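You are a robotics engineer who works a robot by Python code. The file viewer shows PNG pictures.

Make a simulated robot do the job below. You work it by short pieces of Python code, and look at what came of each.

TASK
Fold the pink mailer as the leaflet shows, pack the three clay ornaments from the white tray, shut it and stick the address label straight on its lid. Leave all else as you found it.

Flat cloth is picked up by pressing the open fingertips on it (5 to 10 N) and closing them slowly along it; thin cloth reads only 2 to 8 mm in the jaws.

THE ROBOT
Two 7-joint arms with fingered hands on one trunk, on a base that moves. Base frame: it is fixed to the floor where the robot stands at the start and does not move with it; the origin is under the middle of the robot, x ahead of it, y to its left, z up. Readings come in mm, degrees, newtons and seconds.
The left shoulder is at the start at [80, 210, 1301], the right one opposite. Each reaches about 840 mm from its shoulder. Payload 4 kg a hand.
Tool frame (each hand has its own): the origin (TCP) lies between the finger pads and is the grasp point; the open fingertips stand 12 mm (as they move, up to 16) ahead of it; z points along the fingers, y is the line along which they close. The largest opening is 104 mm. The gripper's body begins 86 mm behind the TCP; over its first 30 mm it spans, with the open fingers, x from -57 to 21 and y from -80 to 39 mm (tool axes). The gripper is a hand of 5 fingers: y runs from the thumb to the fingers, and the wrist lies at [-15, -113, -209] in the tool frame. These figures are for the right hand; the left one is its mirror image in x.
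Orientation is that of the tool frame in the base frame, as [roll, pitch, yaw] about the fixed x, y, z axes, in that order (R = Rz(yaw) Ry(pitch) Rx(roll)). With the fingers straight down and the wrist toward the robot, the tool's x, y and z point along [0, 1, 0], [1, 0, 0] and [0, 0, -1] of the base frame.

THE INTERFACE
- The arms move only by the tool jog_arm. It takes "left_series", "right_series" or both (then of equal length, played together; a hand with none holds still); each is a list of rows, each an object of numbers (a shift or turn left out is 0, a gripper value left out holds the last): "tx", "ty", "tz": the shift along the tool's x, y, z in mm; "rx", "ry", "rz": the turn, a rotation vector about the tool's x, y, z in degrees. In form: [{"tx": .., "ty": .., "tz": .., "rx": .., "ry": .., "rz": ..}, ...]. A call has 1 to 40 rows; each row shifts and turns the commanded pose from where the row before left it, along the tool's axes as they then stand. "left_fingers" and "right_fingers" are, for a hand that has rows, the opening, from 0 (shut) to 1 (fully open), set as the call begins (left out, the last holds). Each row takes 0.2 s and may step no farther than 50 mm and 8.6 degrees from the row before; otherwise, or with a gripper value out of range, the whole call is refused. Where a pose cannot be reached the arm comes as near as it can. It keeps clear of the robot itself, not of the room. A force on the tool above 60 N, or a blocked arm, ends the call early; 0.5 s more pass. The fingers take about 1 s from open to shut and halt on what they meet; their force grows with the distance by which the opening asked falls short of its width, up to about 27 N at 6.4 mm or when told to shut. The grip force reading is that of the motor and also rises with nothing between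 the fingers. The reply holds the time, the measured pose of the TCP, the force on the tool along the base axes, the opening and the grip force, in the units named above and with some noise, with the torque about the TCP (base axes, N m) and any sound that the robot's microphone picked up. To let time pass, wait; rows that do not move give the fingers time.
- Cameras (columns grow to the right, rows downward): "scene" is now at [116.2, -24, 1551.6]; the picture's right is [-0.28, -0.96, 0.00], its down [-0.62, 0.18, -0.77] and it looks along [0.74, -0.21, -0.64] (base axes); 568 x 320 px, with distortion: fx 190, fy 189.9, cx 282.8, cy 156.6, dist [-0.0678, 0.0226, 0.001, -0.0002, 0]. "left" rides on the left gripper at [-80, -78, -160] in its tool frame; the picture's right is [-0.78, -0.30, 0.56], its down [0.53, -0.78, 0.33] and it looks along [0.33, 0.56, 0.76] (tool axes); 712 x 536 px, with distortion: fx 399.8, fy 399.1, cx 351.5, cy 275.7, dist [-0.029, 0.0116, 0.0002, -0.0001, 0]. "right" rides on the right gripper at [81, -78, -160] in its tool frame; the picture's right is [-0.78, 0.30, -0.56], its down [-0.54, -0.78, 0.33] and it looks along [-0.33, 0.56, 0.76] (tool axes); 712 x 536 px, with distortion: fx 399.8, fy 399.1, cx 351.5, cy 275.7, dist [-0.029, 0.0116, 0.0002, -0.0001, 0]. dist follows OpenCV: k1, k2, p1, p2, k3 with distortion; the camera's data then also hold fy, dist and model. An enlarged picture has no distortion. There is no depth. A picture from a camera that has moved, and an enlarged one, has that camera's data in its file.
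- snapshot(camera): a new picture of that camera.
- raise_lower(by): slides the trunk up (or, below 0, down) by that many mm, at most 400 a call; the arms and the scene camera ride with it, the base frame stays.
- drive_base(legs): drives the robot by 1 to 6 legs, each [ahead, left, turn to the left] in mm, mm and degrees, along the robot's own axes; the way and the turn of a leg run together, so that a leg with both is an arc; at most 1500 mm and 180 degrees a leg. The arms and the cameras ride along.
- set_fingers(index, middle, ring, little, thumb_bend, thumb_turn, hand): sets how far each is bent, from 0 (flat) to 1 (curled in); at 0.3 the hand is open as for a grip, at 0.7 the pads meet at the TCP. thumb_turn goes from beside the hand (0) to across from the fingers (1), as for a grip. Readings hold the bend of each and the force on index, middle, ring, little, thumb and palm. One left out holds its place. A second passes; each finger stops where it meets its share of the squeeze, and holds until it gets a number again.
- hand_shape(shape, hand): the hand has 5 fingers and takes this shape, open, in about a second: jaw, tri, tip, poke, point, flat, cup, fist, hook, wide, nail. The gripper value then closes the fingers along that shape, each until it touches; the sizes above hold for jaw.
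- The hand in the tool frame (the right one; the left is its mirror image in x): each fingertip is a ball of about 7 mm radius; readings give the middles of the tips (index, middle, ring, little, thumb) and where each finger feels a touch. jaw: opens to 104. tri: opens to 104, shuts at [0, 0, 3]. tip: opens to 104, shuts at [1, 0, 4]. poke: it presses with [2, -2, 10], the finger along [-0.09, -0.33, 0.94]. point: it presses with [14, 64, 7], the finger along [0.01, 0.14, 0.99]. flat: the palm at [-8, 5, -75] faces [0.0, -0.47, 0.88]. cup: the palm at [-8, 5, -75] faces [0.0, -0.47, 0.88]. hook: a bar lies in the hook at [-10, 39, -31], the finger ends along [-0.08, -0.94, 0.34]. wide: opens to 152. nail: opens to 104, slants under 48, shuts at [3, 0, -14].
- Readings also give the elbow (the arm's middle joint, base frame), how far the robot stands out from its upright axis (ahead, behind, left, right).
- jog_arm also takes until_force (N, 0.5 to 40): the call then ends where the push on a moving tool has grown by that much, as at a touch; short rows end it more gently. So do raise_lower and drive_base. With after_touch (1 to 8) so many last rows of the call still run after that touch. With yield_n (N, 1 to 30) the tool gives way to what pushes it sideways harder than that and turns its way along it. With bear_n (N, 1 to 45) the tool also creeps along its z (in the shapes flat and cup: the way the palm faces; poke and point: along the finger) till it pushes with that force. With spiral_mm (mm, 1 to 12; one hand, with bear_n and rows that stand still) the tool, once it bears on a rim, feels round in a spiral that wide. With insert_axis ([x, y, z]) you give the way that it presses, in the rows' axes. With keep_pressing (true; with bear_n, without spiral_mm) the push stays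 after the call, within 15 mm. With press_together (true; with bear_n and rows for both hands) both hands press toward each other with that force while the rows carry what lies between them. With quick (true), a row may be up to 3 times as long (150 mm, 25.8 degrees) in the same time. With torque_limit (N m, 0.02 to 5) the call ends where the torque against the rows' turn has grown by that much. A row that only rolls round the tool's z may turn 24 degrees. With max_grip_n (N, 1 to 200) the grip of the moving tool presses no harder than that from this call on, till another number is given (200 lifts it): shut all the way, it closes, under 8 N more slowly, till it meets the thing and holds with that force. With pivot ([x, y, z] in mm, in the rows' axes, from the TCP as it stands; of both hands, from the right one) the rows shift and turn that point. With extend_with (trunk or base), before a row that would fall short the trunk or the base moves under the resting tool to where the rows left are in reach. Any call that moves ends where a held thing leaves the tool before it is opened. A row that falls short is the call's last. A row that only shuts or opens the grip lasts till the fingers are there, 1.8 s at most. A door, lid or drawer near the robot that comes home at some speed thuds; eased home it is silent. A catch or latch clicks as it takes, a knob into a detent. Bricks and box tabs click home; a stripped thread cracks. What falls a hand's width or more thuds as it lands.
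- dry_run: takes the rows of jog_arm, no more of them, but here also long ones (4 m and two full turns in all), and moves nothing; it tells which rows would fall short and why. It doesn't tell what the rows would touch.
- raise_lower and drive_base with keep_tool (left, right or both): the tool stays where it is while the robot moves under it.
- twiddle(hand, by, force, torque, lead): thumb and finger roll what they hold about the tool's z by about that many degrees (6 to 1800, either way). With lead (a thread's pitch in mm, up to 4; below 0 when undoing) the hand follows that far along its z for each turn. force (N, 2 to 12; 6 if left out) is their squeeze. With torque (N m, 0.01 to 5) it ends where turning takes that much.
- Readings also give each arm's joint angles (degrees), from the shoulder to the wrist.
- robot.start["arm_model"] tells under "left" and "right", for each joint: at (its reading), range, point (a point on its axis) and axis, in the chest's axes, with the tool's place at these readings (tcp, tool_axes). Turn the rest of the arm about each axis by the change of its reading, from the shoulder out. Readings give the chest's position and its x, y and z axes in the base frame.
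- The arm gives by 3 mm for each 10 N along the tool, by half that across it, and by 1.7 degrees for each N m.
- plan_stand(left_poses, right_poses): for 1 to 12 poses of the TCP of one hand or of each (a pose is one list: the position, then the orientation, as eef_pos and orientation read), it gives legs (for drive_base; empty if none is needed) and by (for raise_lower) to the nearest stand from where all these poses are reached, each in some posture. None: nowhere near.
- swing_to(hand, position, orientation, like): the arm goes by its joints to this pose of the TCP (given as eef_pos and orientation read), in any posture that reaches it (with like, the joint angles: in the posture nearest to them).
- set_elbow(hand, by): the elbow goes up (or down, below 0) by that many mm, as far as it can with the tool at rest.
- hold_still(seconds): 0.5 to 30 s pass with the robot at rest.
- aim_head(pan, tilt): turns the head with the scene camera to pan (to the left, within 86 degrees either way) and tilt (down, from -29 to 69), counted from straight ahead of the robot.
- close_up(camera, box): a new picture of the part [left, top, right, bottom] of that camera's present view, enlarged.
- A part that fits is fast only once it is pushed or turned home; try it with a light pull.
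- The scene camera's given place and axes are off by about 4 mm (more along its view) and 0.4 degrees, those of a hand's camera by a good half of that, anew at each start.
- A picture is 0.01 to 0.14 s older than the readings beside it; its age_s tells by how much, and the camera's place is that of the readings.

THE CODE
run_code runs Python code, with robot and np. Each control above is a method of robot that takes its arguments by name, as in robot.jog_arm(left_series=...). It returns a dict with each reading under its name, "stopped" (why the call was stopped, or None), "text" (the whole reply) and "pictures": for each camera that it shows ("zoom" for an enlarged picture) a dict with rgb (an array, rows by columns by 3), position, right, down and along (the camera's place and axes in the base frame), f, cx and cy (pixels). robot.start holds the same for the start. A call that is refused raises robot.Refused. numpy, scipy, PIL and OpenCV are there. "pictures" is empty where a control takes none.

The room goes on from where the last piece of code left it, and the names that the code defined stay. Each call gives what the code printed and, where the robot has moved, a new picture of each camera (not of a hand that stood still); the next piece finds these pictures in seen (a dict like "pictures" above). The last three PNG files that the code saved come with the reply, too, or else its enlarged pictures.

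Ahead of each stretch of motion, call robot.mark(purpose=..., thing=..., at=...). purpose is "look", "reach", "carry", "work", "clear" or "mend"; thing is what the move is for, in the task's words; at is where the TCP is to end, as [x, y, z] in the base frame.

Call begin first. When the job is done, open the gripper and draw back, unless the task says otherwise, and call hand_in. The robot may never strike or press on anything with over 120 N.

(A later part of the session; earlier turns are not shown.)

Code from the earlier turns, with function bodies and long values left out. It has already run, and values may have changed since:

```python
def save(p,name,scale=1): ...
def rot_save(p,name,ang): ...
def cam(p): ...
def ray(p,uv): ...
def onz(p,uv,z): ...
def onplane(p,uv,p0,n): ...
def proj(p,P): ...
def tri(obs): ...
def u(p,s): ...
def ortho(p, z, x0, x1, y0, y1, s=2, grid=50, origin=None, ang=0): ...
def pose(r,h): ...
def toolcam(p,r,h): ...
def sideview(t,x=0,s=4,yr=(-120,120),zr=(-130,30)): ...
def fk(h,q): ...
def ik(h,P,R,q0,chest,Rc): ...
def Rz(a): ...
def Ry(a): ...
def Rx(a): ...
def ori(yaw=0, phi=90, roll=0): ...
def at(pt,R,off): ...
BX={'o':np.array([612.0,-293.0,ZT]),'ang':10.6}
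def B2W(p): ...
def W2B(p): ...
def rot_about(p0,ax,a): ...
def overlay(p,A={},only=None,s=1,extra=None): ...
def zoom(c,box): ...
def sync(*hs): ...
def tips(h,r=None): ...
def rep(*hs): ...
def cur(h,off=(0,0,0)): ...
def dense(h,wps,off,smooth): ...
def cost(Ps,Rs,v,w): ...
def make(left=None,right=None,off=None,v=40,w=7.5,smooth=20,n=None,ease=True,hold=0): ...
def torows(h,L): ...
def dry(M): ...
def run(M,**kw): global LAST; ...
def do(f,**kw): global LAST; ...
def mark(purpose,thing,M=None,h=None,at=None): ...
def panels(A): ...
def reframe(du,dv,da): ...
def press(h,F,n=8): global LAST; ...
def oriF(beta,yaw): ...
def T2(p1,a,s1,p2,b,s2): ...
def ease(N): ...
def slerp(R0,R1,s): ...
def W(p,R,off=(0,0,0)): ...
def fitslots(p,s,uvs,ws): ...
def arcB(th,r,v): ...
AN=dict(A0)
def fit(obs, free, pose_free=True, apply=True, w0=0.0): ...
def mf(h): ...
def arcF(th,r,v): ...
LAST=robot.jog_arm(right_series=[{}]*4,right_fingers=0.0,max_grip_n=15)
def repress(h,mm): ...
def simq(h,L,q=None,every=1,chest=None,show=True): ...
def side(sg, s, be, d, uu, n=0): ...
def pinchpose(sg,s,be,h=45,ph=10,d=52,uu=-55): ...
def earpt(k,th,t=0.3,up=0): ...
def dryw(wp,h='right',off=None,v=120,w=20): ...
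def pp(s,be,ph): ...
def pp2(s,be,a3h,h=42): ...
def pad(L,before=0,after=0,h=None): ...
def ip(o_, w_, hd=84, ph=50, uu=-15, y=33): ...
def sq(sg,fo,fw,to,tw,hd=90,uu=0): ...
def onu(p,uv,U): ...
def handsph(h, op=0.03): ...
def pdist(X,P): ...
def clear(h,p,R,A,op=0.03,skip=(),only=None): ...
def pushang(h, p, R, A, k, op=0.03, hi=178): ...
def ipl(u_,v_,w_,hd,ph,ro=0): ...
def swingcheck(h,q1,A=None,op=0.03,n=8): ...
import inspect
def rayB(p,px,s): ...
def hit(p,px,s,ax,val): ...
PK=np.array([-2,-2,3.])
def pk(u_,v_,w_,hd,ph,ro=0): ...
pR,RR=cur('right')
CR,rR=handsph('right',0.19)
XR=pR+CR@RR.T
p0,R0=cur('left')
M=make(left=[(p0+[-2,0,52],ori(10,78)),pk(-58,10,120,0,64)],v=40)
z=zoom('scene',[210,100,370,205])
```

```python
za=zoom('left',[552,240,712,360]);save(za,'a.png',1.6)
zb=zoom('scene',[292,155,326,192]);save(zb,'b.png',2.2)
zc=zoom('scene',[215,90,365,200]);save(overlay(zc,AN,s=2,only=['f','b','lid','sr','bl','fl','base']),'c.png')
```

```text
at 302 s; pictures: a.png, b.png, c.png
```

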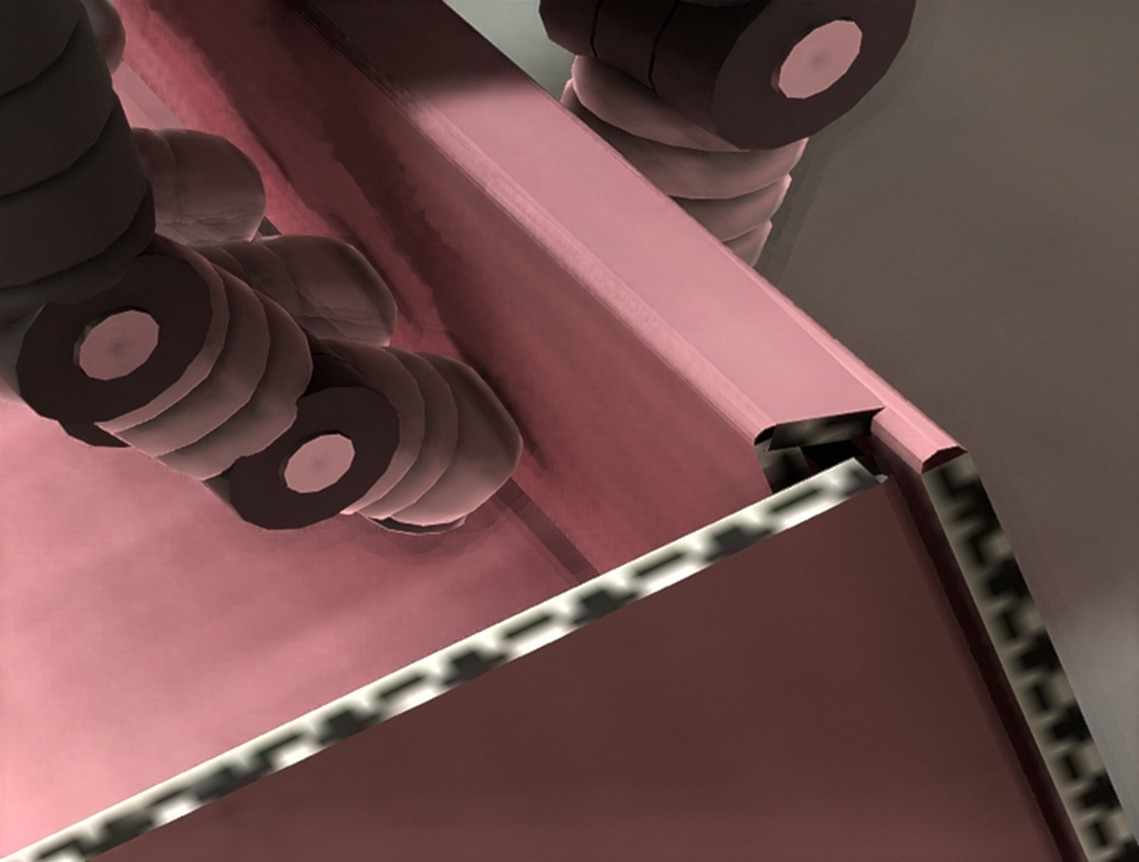

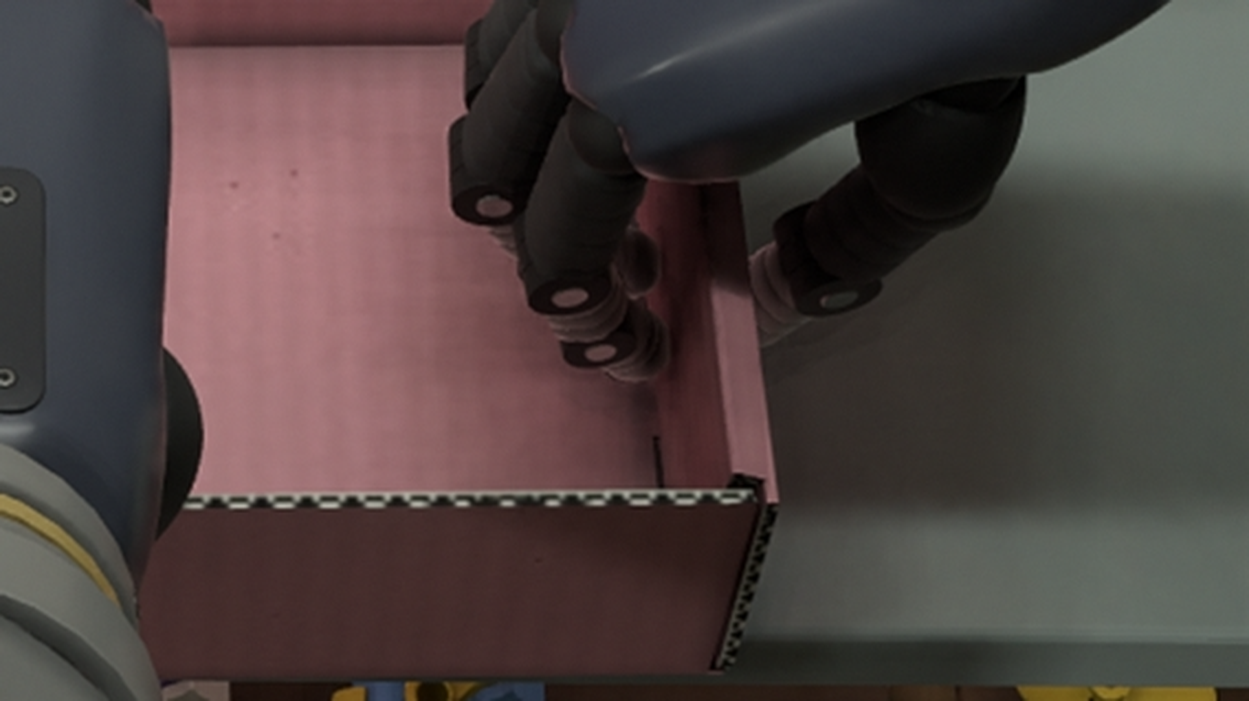

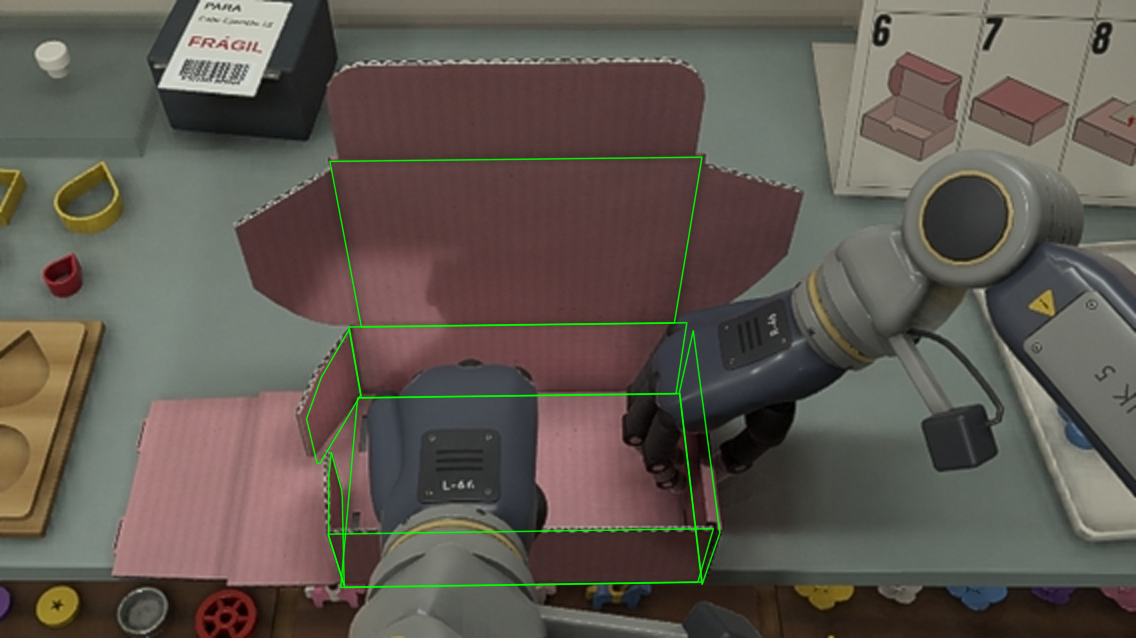

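```python
rep('right')
zb2=zoom('left',[606,296,646,326]);save(zb2,'a.png',1.5)
for px in((500,492),(512,483),(580,582),(598,575),(262,228),(275,240),(240,190),(185,130)):
    print(px,hit(za,px,1.6,2,2.0))
for px in((654,437),(660,437),(657,485),(663,485),(660,400)):
    print('scene',px,hit(zb,px,2.2,2,2.0))
for n,px in dict(strip_o=(883,409),strip_i=(757,437),strip_i2=(775,425),wall_i=(922,465),wall_o=(968,450)).items():
    print(n,hit(za,px,1.6,0,-69.2),hit(za,px,1.6,0,-72.7))
print(W2B(np.array(za['position'])))
```

```text
t 302.4 stopped None []
  right tcp [  -8.5 -112.9   26.4] err [-0.1 -0.9 -2.1] 0.7 F [ 1.5  0.4 -0.7] w 18.4 ff [1.3, 0.6, 0.1, 0.0, 1.9, 0.0] q [46, 47, -74, 83, -101, 79, 116]
    idx [-14.9 -98.9  24. ] mid [  2.5 -98.7  24.8] thumb [  -9.  -121.5   26. ]
(500, 492) [  -6.  -106.5    2. ]
(512, 483) [  -5.7 -107.8    2. ]
(580, 582) [ -18.2 -106.2    2. ]
(598, 575) [ -18.4 -107.6    2. ]
(262, 228) [  36.6 -107.5    2. ]
(275, 240) [  34.2 -107.6    2. ]
(240, 190) [  42.8 -108.5    2. ]
(185, 130) [  54.7 -108.7    2. ]
scene (654, 437) [ -21.2 -106.2    2. ]
scene (660, 437) [ -21.2 -107.4    2. ]
scene (657, 485) [ -31.7 -105.8    2. ]
scene (663, 485) [ -31.7 -106.9    2. ]
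scene (660, 400) [ -13.  -108.2    2. ]
strip_o [ -69.2 -113.4   70.1] [ -72.7 -112.2   74.6]
strip_i [ -69.2 -107.    72.8] [ -72.7 -105.9   77.2]
strip_i2 [ -69.2 -108.1   73. ] [ -72.7 -107.    77.4]
wall_i [ -69.2 -114.2   64. ] [ -72.7 -112.9   68.6]
wall_o [ -69.2 -116.6   63.4] [ -72.7 -115.3   68.1]
[-196.7  -67.7  233.3]
at 302 s; pictures: a.png
```

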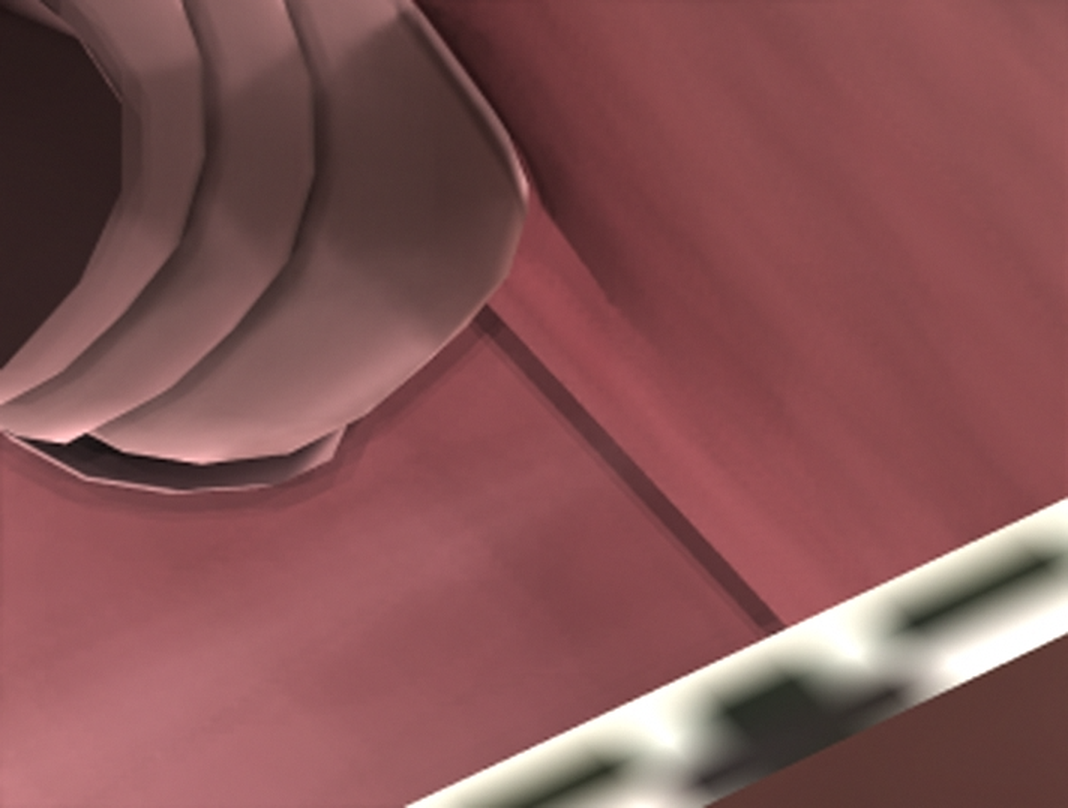

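```python
PK=np.array([-1.1,6.1,4.6])
M=make(left=[pk(-55,-80,112,-4,57),pk(-55,-108.5,100,-5,55),pk(-55,-108.5,86,-5,55)],v=35,smooth=10)
mark('reach','top of the right side wall',M)
run(M)
za=zoom('right',[200,170,400,320]);save(za,'a.png',1.3)
```

```text
t 304.1 stopped None ["left joints allow a turn about the tool's z of: [300.0, -140.0]"]
  left tcp [ -63.5 -106.3   85.7] err [-1.   0.4 -0.6] 0.5 F [ 0.4 -0.2  0.1] w 0.1 ff [0.0, 0.1, 0.0, 0.0, 0.1, 0.1] q [-58, 7, -12, 98, -64, -73, 67]
    idx [ -62.4 -108.2   82.5] mid [-92.8 -94.3 122.9] thumb [ -89.9 -109.3  117.5]
at 304 s; pictures: scene, left, a.png
```

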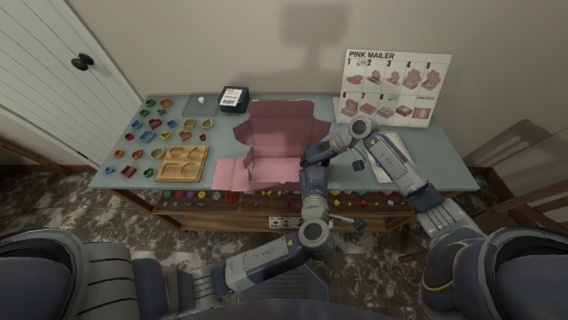

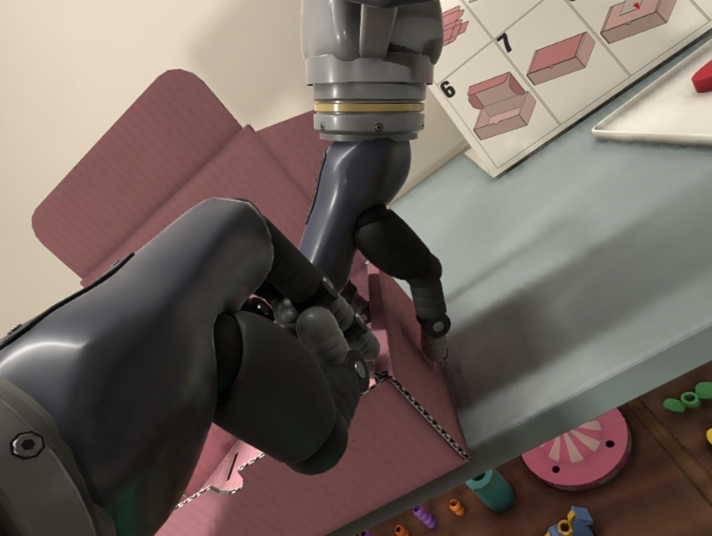

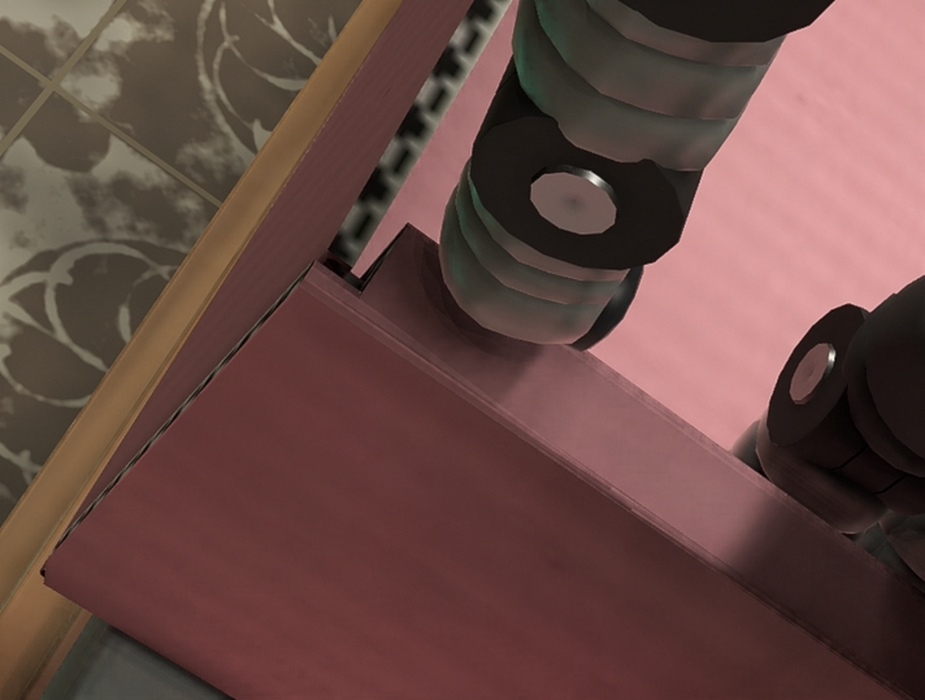

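```python
p,R=cur('left')
M=make(left=[(p+[8,-0.5,-0.5],R),(p+[9,-0.5,-10],R)],v=4,smooth=2,hold=2)
mark('work','right inner panel tabs into the slots',M)
run(M)
za=zoom('right',[200,170,400,320]);save(za,'a.png',1.3)
```

```text
t 305.8 stopped None ["left joints allow a turn about the tool's z of: [290.0, -140.0]"]
  left tcp [ -54.5 -108.3   79.1] err [-0.9 -1.1  2.8] 0.7 F [-0.4  0.4  3.3] w 0.1 ff [4.0, 0.0, 0.0, 0.0, 0.0, 0.0] q [-57, 8, -12, 97, -63, -71, 68]
    idx [ -52.4 -110.3   77.5] mid [-83.6 -96.2 116.2] thumb [ -80.8 -111.1  110.9]
at 306 s; pictures: scene, left, a.png
```

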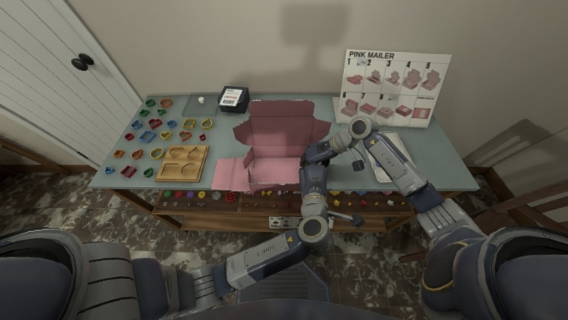

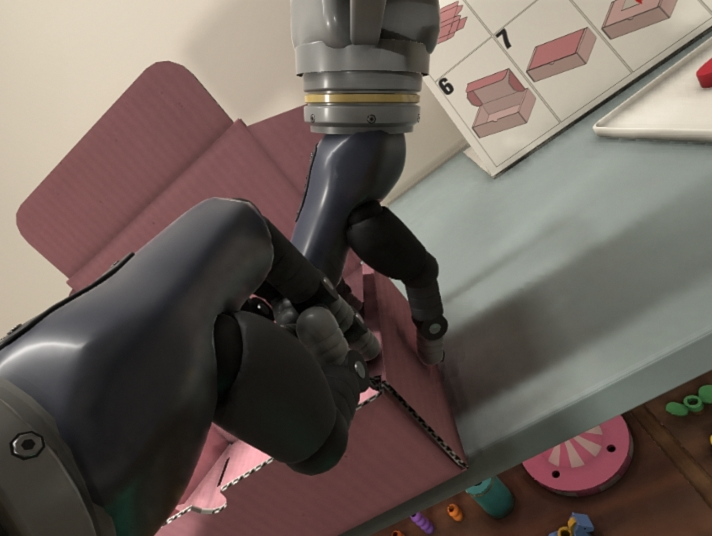

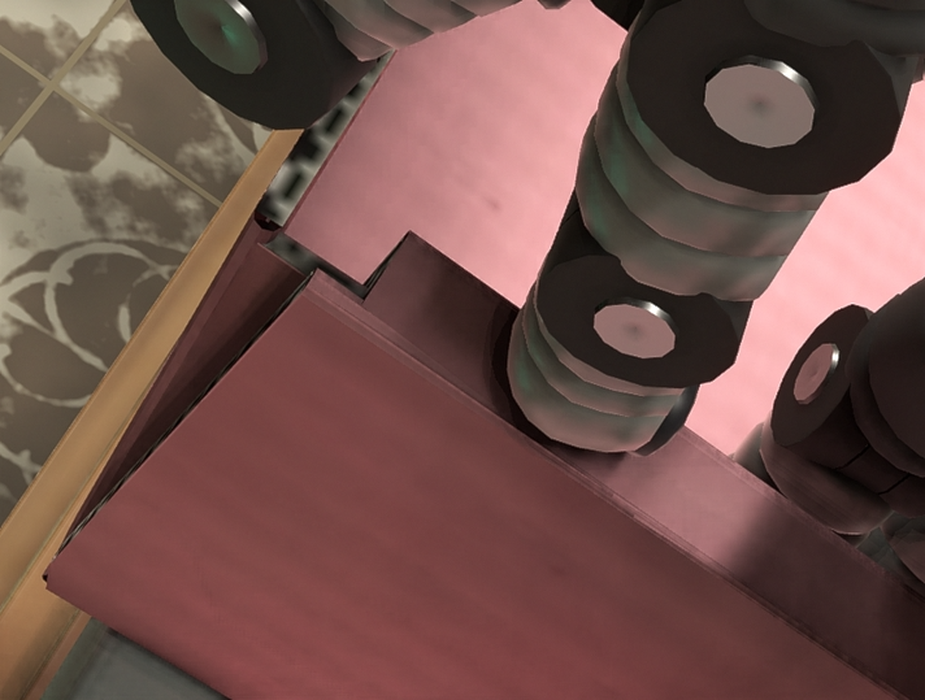

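```python
p,R=cur('left')
M=make(left=[(p+[0,3,0],R),(p+[1,3.5,-9],R)],v=3,smooth=1,hold=2)
run(M)
rep('right')
za=zoom('right',[200,170,400,320]);save(za,'a.png',1.3)
zb=zoom('left',[330,270,490,390]);save(zb,'b.png',1.3)
```

```text
t 307.9 stopped None ["left joints allow a turn about the tool's z of: [300.0, -140.0]"]
  left tcp [ -55.1 -105.9   76.3] err [-2.6 -2.1  9. ] 1.0 F [-2.3 -2.9 16.3] w 0.1 ff [16.1, 0.0, 0.0, 0.0, 0.0, 0.0] q [-57, 7, -12, 97, -64, -70, 69]
    idx [ -50.6 -107.9   75.7] mid [-84.8 -93.5 113. ] thumb [ -81.9 -108.5  107.7]
t 307.9 stopped None ["left joints allow a turn about the tool's z of: [300.0, -140.0]"]
  right tcp [  -9.1 -113.7   27.4] err [-0.8 -1.7 -1.1] 0.7 F [-0.3  0.8 -1.9] w 18.0 ff [1.1, 0.2, 0.0, 0.0, 1.5, 0.1] q [46, 47, -74, 83, -101, 79, 116]
    idx [-15.5 -99.7  25. ] mid [  2.6 -98.7  26. ] thumb [ -10.1 -121.7   27. ]
at 308 s; pictures: scene, a.png, b.png
```

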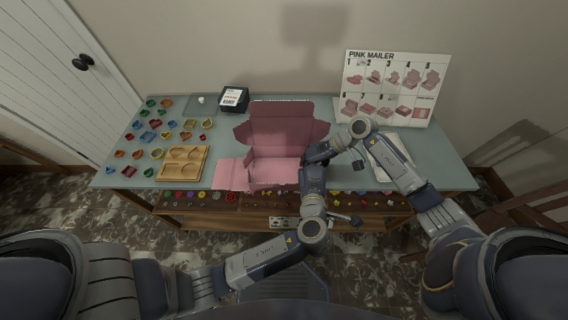

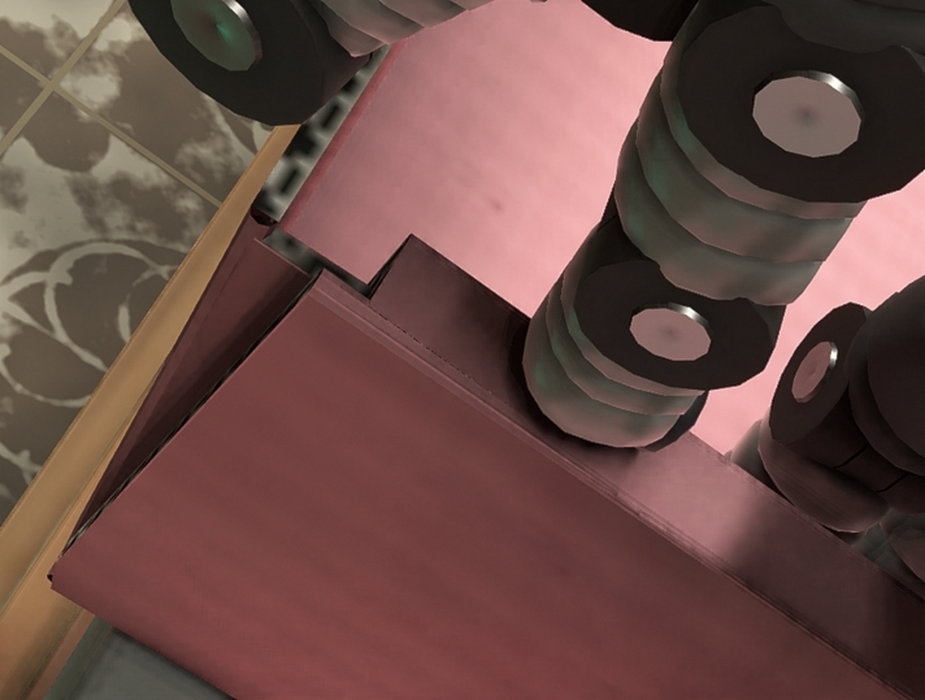

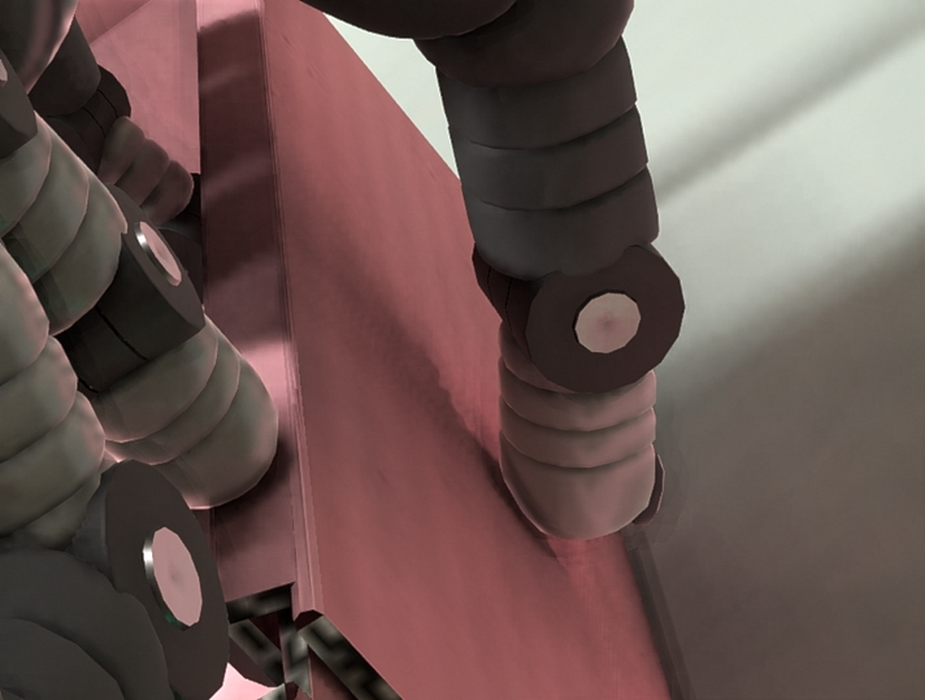

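```python
print(LAST['text'])
z3=zoom('right',[250,210,310,255]);save(z3,'c.png',1.4)
z5=zoom('left',[362,362,402,392]);save(z5,'b.png',1.4)
```

```text
t: 307.9
left_eef_pos: [503.0, -416.7, 899.3]
left_orientation: [144.4, 0.6, 95.8]
left_wrist_force: [-1.7, -3.3, 16.3]
left_mean force: [-2.39, -3.0, 15.86]
left_ft_torque: [-0.02, -0.09, -0.04]
left_width: 0.1
left_finger_force: 0.0
left_shape: poke
left_bend: [0.71, 0.93, 0.95, 0.96, 1.0, 1.0]
left_finger forces: [16.1, 0.0, 0.0, 0.0, 0.0, 0.0]
left_fingertips: [[-1.6, 3.4, 3.2], [9.1, -3.6, -47.8], [24.9, -6.7, -55.7], [36.9, -7.8, -60.9], [-5.5, -3.2, -40.9]]
left_touch: [[-0.6, 4.5, 9.5], -, -, -, -]
left_joint angles: [-56.9, 6.8, -11.8, 96.7, -64.4, -70.4, 69.1]
left_elbow: [138.7, -173.9, 913.8]
right_eef_pos: [549.6, -415.4, 850.4]
right_orientation: [178.7, -0.2, -168.7]
right_wrist_force: [-0.4, 0.7, -1.9]
right_mean force: [0.46, -0.51, -0.5]
right_ft_torque: [-0.02, -0.03, 0.0]
right_width: 18.0
right_finger_force: 0.1
right_shape: jaw
right_bend: [0.66, 0.65, 0.65, 0.65, 0.65, 1.0]
right_finger forces: [1.1, 0.2, 0.0, 0.0, 1.5, 0.1]
right_fingertips: [[6.4, 14.0, 2.7], [-11.7, 15.0, 1.7], [-25.9, 15.6, -0.9], [-42.7, 16.1, -11.6], [1.0, -8.0, 0.2]]
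right_touch: [[7.6, 7.9, 3.1], -, -, -, [1.2, -1.3, 1.2]]
right_joint angles: [46.2, 47.1, -74.2, 83.1, -100.6, 79.2, 115.8]
right_elbow: [365.2, -723.0, 1006.4]
left joints allow a turn about the tool's z of: [300.0, -140.0]
trunk travel left (down, up): [-590.0, 250.0]
robot x, y, heading: [85.2, -387.8, 10.3]
stands out: [519.0, 270.0, 298.0, 456.0]
chest position: [85.2, -390.5, 1214.7]
chest axes: [[0.9836, 0.1806, -0.0003], [-0.1806, 0.9836, 0.001], [0.0005, -0.0009, 1.0]]
head pan, tilt: [0.0, 55.0]
at 308 s; pictures: c.png, b.png
```

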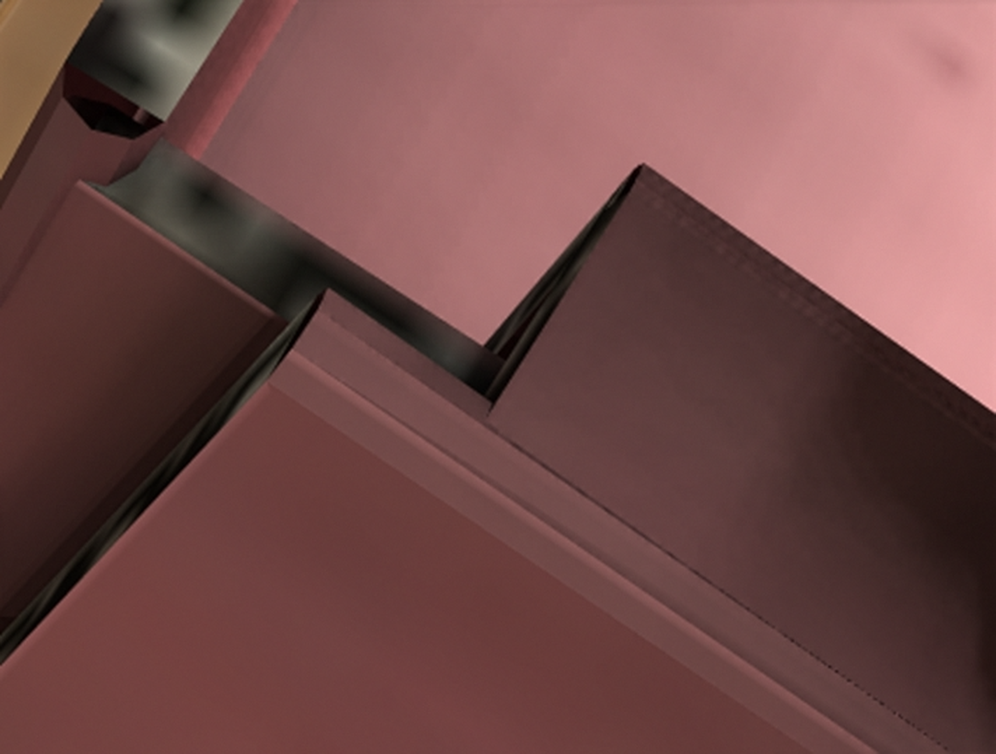

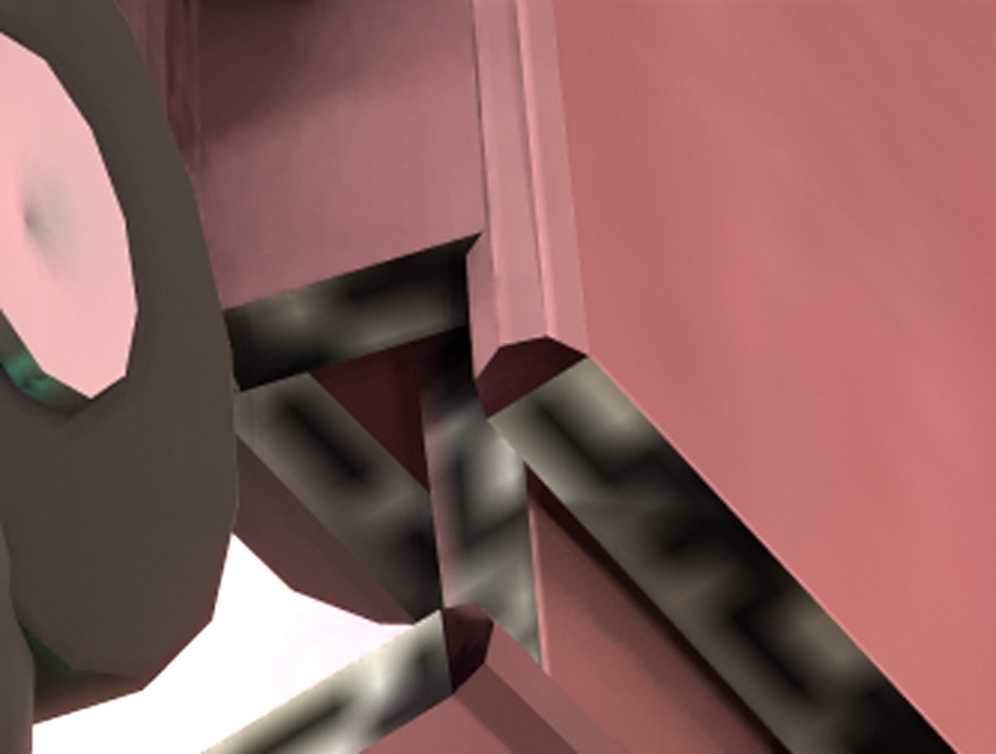

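```python
for n,px in dict(strip_o=(482,232),strip_i=(225,312),sb_o=(465,325),sb_i=(243,390),in_top_o=(310,375),in_low_o=(430,490),in_top_i=(235,435),in_low_i=(420,615),wall_i=(490,415),wall_o=(587,357),wall_low_o=(925,750),wall_top=(545,335)).items():
    print(n,hit(z5,px,1.4,0,-69.2),hit(z5,px,1.4,0,-72.7))
for n,px in dict(strip_o=(488,413),strip_i=(642,165),wall_in=(325,290),fw=(162,123)).items():
    print(n,hit(z3,px,1.4,0,-69.2),hit(z3,px,1.4,2,70.5))
print(W2B(np.array(z5['position'])))
```

```text
strip_o [ -69.2 -112.3   69.9] [ -72.7 -113.7   72.1]
strip_i [ -69.2 -106.8   71.6] [ -72.7 -108.3   73.7]
sb_o [ -69.2 -110.6   68.2] [ -72.7 -112.    70.4]
sb_i [ -69.2 -105.9   69.8] [ -72.7 -107.4   72. ]
in_top_o [ -69.2 -107.3   69.2] [ -72.7 -108.7   71.4]
in_low_o [ -69.2 -107.5   65.3] [ -72.7 -109.    67.5]
in_top_i [ -69.2 -105.1   69. ] [ -72.7 -106.6   71.2]
in_low_i [ -69.2 -105.4   62.8] [ -72.7 -106.9   65.1]
wall_i [ -69.2 -109.7   66. ] [ -72.7 -111.1   68.3]
wall_o [ -69.2 -112.2   66. ] [ -72.7 -113.5   68.3]
wall_low_o [ -69.2 -111.9   53.2] [ -72.7 -113.2   55.7]
wall_top [ -69.2 -111.8   67. ] [ -72.7 -113.2   69.2]
strip_o [ -69.2 -110.3   68.2] [ -69.6 -112.1   70.5]
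strip_i [ -69.2 -104.    70.3] [ -69.2 -104.2   70.5]
wall_in [-69.2 -86.   35.7] [ -73.8 -111.8   70.5]
fw [-69.2 -35.4 -29.6] [ -78.3 -110.6   70.5]
[-218.5 -169.9  162.5]
at 308 s; pictures: none, as the robot has not moved
```

```python
p,R=cur('left')
M=make(left=[(p+[-1,1.5,-4],R),(p+[-2,2,-9],R)],v=3,smooth=1,hold=2)
run(M)
rep('right');print(LAST['left_touch'],LAST['left_fingertips'][0],LAST['right_touch'])
z3=zoom('right',[250,210,310,255]);save(z3,'c.png',1.4)
z5=zoom('left',[352,352,412,397]);save(z5,'b.png',1.4)
```

```text
t 309.8 stopped None ["left joints allow a turn about the tool's z of: [300.0, -140.0]", 'heard: click, click']
  left tcp [ -55.9 -101.7   75.1] err [-1.4 -0.  16.8] 1.8 F [-0.9  1.  29.5] w 0.1 ff [28.6, 0.1, 0.0, 0.0, 0.0, 0.0] q [-57, 6, -12, 97, -66, -70, 71]
    idx [ -51.6 -108.4   73.6] mid [-86.2 -89.3 111.2] thumb [ -83.1 -104.3  106.2]
t 309.8 stopped None ["left joints allow a turn about the tool's z of: [300.0, -140.0]", 'heard: click, click']
  right tcp [ -10.3 -113.4   26.1] err [-1.9 -1.4 -2.4] 0.7 F [ 0.5 -0.9  0. ] w 17.2 ff [1.1, 0.0, 0.0, 0.1, 1.8, 0.1] q [46, 47, -74, 83, -101, 79, 116]
    idx [ -17.  -100.8   24.6] mid [  1.4 -98.3  24.7] thumb [ -11.3 -122.3   25.3]
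[[-4.3, 4.3, 9.9], None, None, None, None] [-6.2, 2.9, 4.2] [[6.9, 6.8, 2.8], None, None, None, [0.8, -2.7, 1.1]]
at 310 s; pictures: scene, left, c.png, b.png
```

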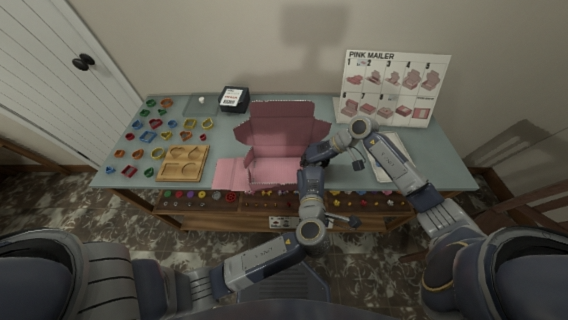

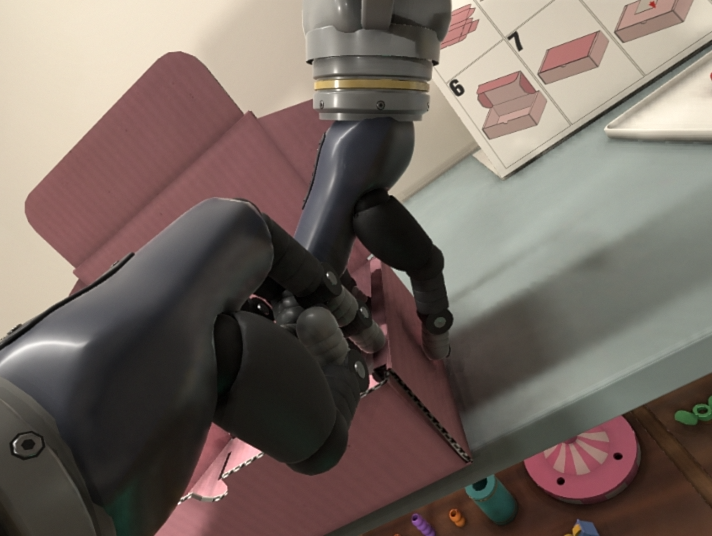

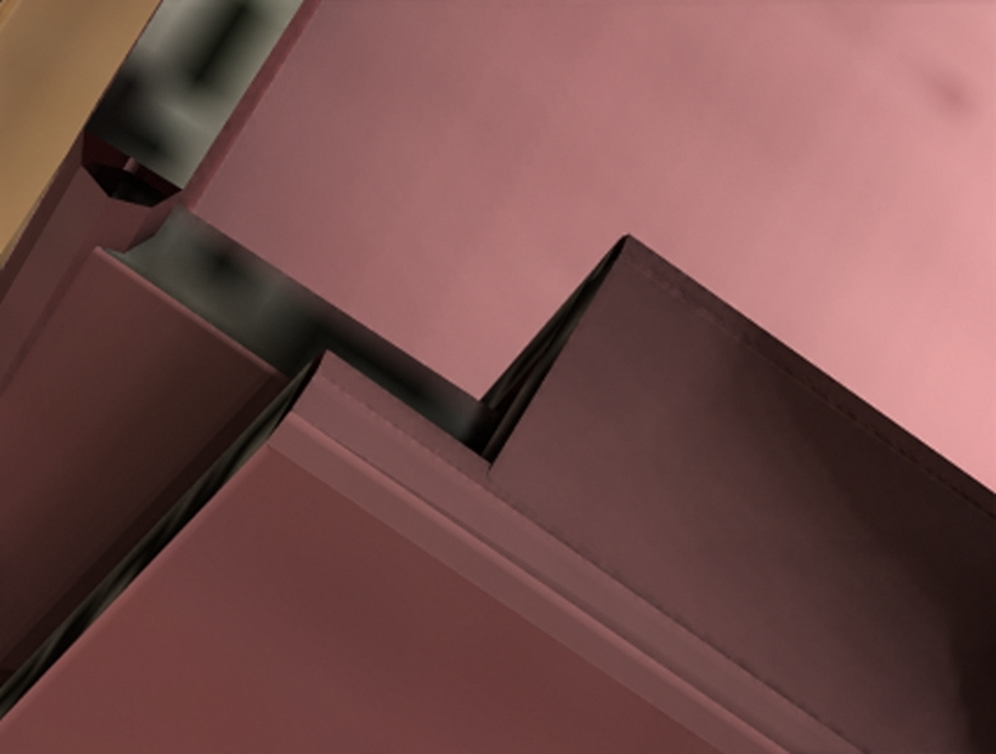

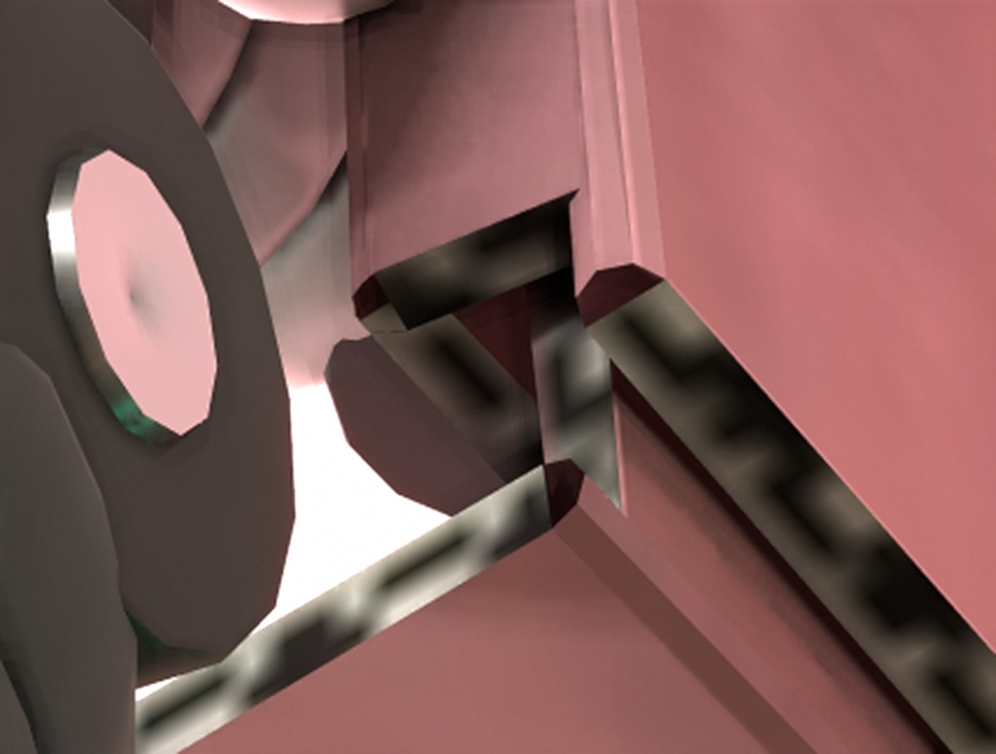

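```python
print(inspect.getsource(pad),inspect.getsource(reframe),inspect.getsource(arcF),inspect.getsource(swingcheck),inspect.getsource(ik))
def edge_u(v_):
    a=W2B(np.array([417,17,823.]));b=W2B(np.array([560,-776,823.]));return a[0]+(b[0]-a[0])*(v_-a[1])/(b[1]-a[1])
print([round(edge_u(v_),1) for v_ in(-112,0,112,236)])
zc=zoom('scene',[205,90,365,200]);AN['f']=85;save(overlay(zc,AN,s=2,only=['f','b','lid','bl','fl','base','sl','s2l'],extra=[[(edge_u(330),330,0),(edge_u(-200),-200,0)]]),'c.png')
```

```text
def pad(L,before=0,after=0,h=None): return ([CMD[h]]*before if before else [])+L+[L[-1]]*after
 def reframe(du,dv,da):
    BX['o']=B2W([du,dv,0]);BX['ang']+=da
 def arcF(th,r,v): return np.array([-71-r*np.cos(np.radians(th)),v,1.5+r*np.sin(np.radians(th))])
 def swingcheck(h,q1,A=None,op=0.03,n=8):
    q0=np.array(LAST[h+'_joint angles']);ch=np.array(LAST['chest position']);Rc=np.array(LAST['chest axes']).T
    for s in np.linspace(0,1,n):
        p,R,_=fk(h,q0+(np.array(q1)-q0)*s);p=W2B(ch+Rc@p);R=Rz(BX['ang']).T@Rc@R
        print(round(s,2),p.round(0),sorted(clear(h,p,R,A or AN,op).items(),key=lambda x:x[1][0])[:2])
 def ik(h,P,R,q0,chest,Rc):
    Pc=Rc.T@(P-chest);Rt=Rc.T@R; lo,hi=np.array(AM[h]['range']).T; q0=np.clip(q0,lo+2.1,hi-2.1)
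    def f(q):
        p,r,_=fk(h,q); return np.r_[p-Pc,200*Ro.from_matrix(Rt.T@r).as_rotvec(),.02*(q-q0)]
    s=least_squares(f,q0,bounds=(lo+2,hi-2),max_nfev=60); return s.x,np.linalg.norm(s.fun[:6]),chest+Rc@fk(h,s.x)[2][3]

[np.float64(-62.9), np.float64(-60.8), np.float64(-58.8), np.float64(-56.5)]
at 310 s; pictures: c.png
```

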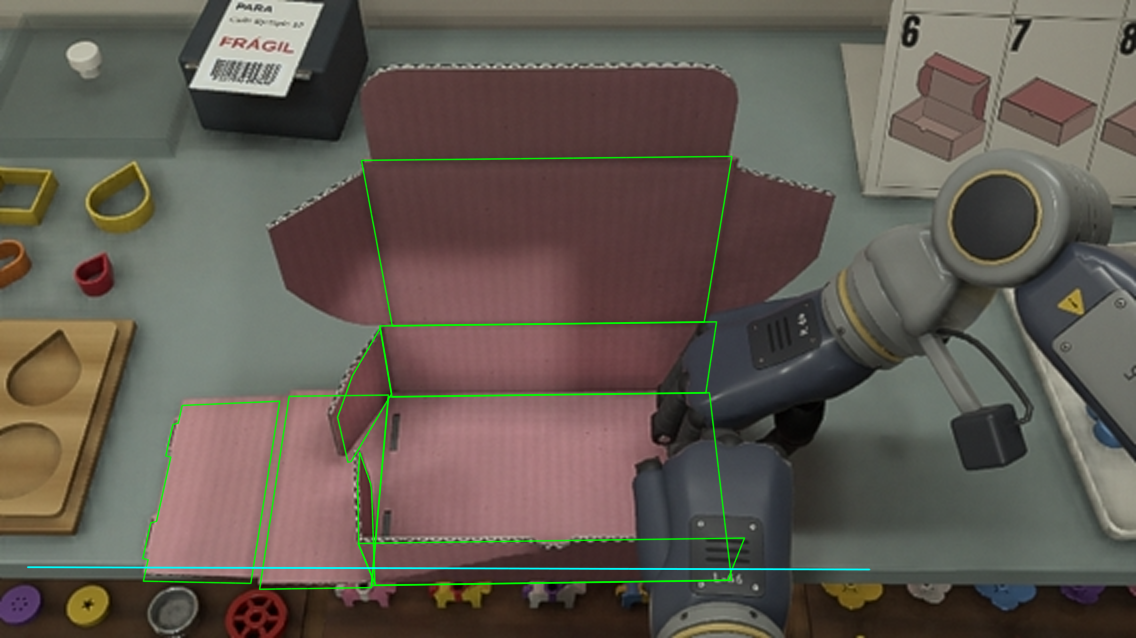

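```python
PK=np.array([-1.5,-2,3.])
p,R=cur('left')
ML=make(left=[(p+[0,-2,45],R),pk(-50,-40,122,0,62),pk(-25,110,118,0,72),pk(-3,158,100,0,76)],v=42)
pr_,Rr=cur('right')
piv=pr_.copy()
MR=make(right=[(pr_+[-18,0,1.0],Rz(1.0)@Rr)],v=5,smooth=0)
n=max(len(ML['left']),len(MR['right'])+4)
M={'left':pad(ML['left'],0,n-len(ML['left']),'left'),'right':pad(MR['right'],4,n-4-len(MR['right']),'right')}
simq('left',M['left'],every=2);print(n)
for P,Rw in M['left'][-4:]:
    print(W2B(P).round(0),sorted(clear('left',W2B(P)+[18,0,0],Rz(BX['ang']).T@Rw,{**AN,'wl':18},0.0).items(),key=lambda x:x[1][0])[:3])
```

```text
0 [ -55. -103.   81.] [-57, 7, -11, 97, -63, -71, 67] e 0.0 elbow [-367.  198.   94.]
2 [-50. -44. 123.] [-53, 7, -8, 111, -53, -79, 52] e 0.0 elbow [-368.  200.   94.]
4 [-37.  36. 124.] [-45, 1, 0, 122, -40, -76, 38] e 0.0 elbow [-392.  224.   94.]
6 [-21. 115. 119.] [-34, -2, 11, 127, -20, -74, 20] e 0.0 elbow [-406.  225.   94.]
8 [ -2. 159. 103.] [-27, 1, 18, 123, -8, -74, 8] e 0.0 elbow [-396.  213.   94.]
9
[-30.  76. 122.] [('fl', (54.6, 32)), ('f', (56.6, 34)), ('wl', (61.6, 28))]
[-21. 115. 119.] [('wl', (40.7, 20)), ('fl', (42.4, 32)), ('bl', (49.5, 8))]
[ -8. 146. 109.] [('wl', (21.6, 12)), ('bl', (36.6, 0)), ('fl', (46.6, 32))]
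[ -2. 159. 103.] [('wl', (14.7, 4)), ('bl', (36.8, 0)), ('fl', (53.2, 32))]
at 310 s; pictures: none, as the robot has not moved
```

```python
mark('carry','pink mailer',M,'right')
run(M,right_fingers=0.0)
zc=zoom('scene',[205,95,365,205]);save(zc,'c.png',2)
```

```text
t 312.7 stopped None ["left joints allow a turn about the tool's z of: [240.0, -210.0]", "right joints allow a turn about the tool's z of: [60.0, -340.0]"]
  left tcp [ -1.6 158.9 101.2] err [ 0.2 -0.6 -2.2] 0.4 F [-0.6 -0.2 -0.1] w 0.1 ff [0.0, 0.0, 0.0, 0.0, 0.0, 0.0] q [-26, 0, 16, 124, -8, -74, 8]
    idx [ -0.2 156.9  97.9] mid [-16.4 168.2 146.8] thumb [-14.4 153.5 140.2]
  right tcp [ -27.3 -114.1   27.1] err [-1.  -2.1 -2.4] 0.6 F [-0.3  0.1  0.6] w 7.6 ff [14.9, 5.9, 1.2, 0.1, 22.1, 0.0] q [50, 45, -76, 88, -101, 80, 116]
    idx [ -33.7 -102.5   24.4] mid [ -17.  -104.7   24.7] thumb [ -31.  -120.4   25.9]
at 313 s; pictures: scene, right, left, c.png
```

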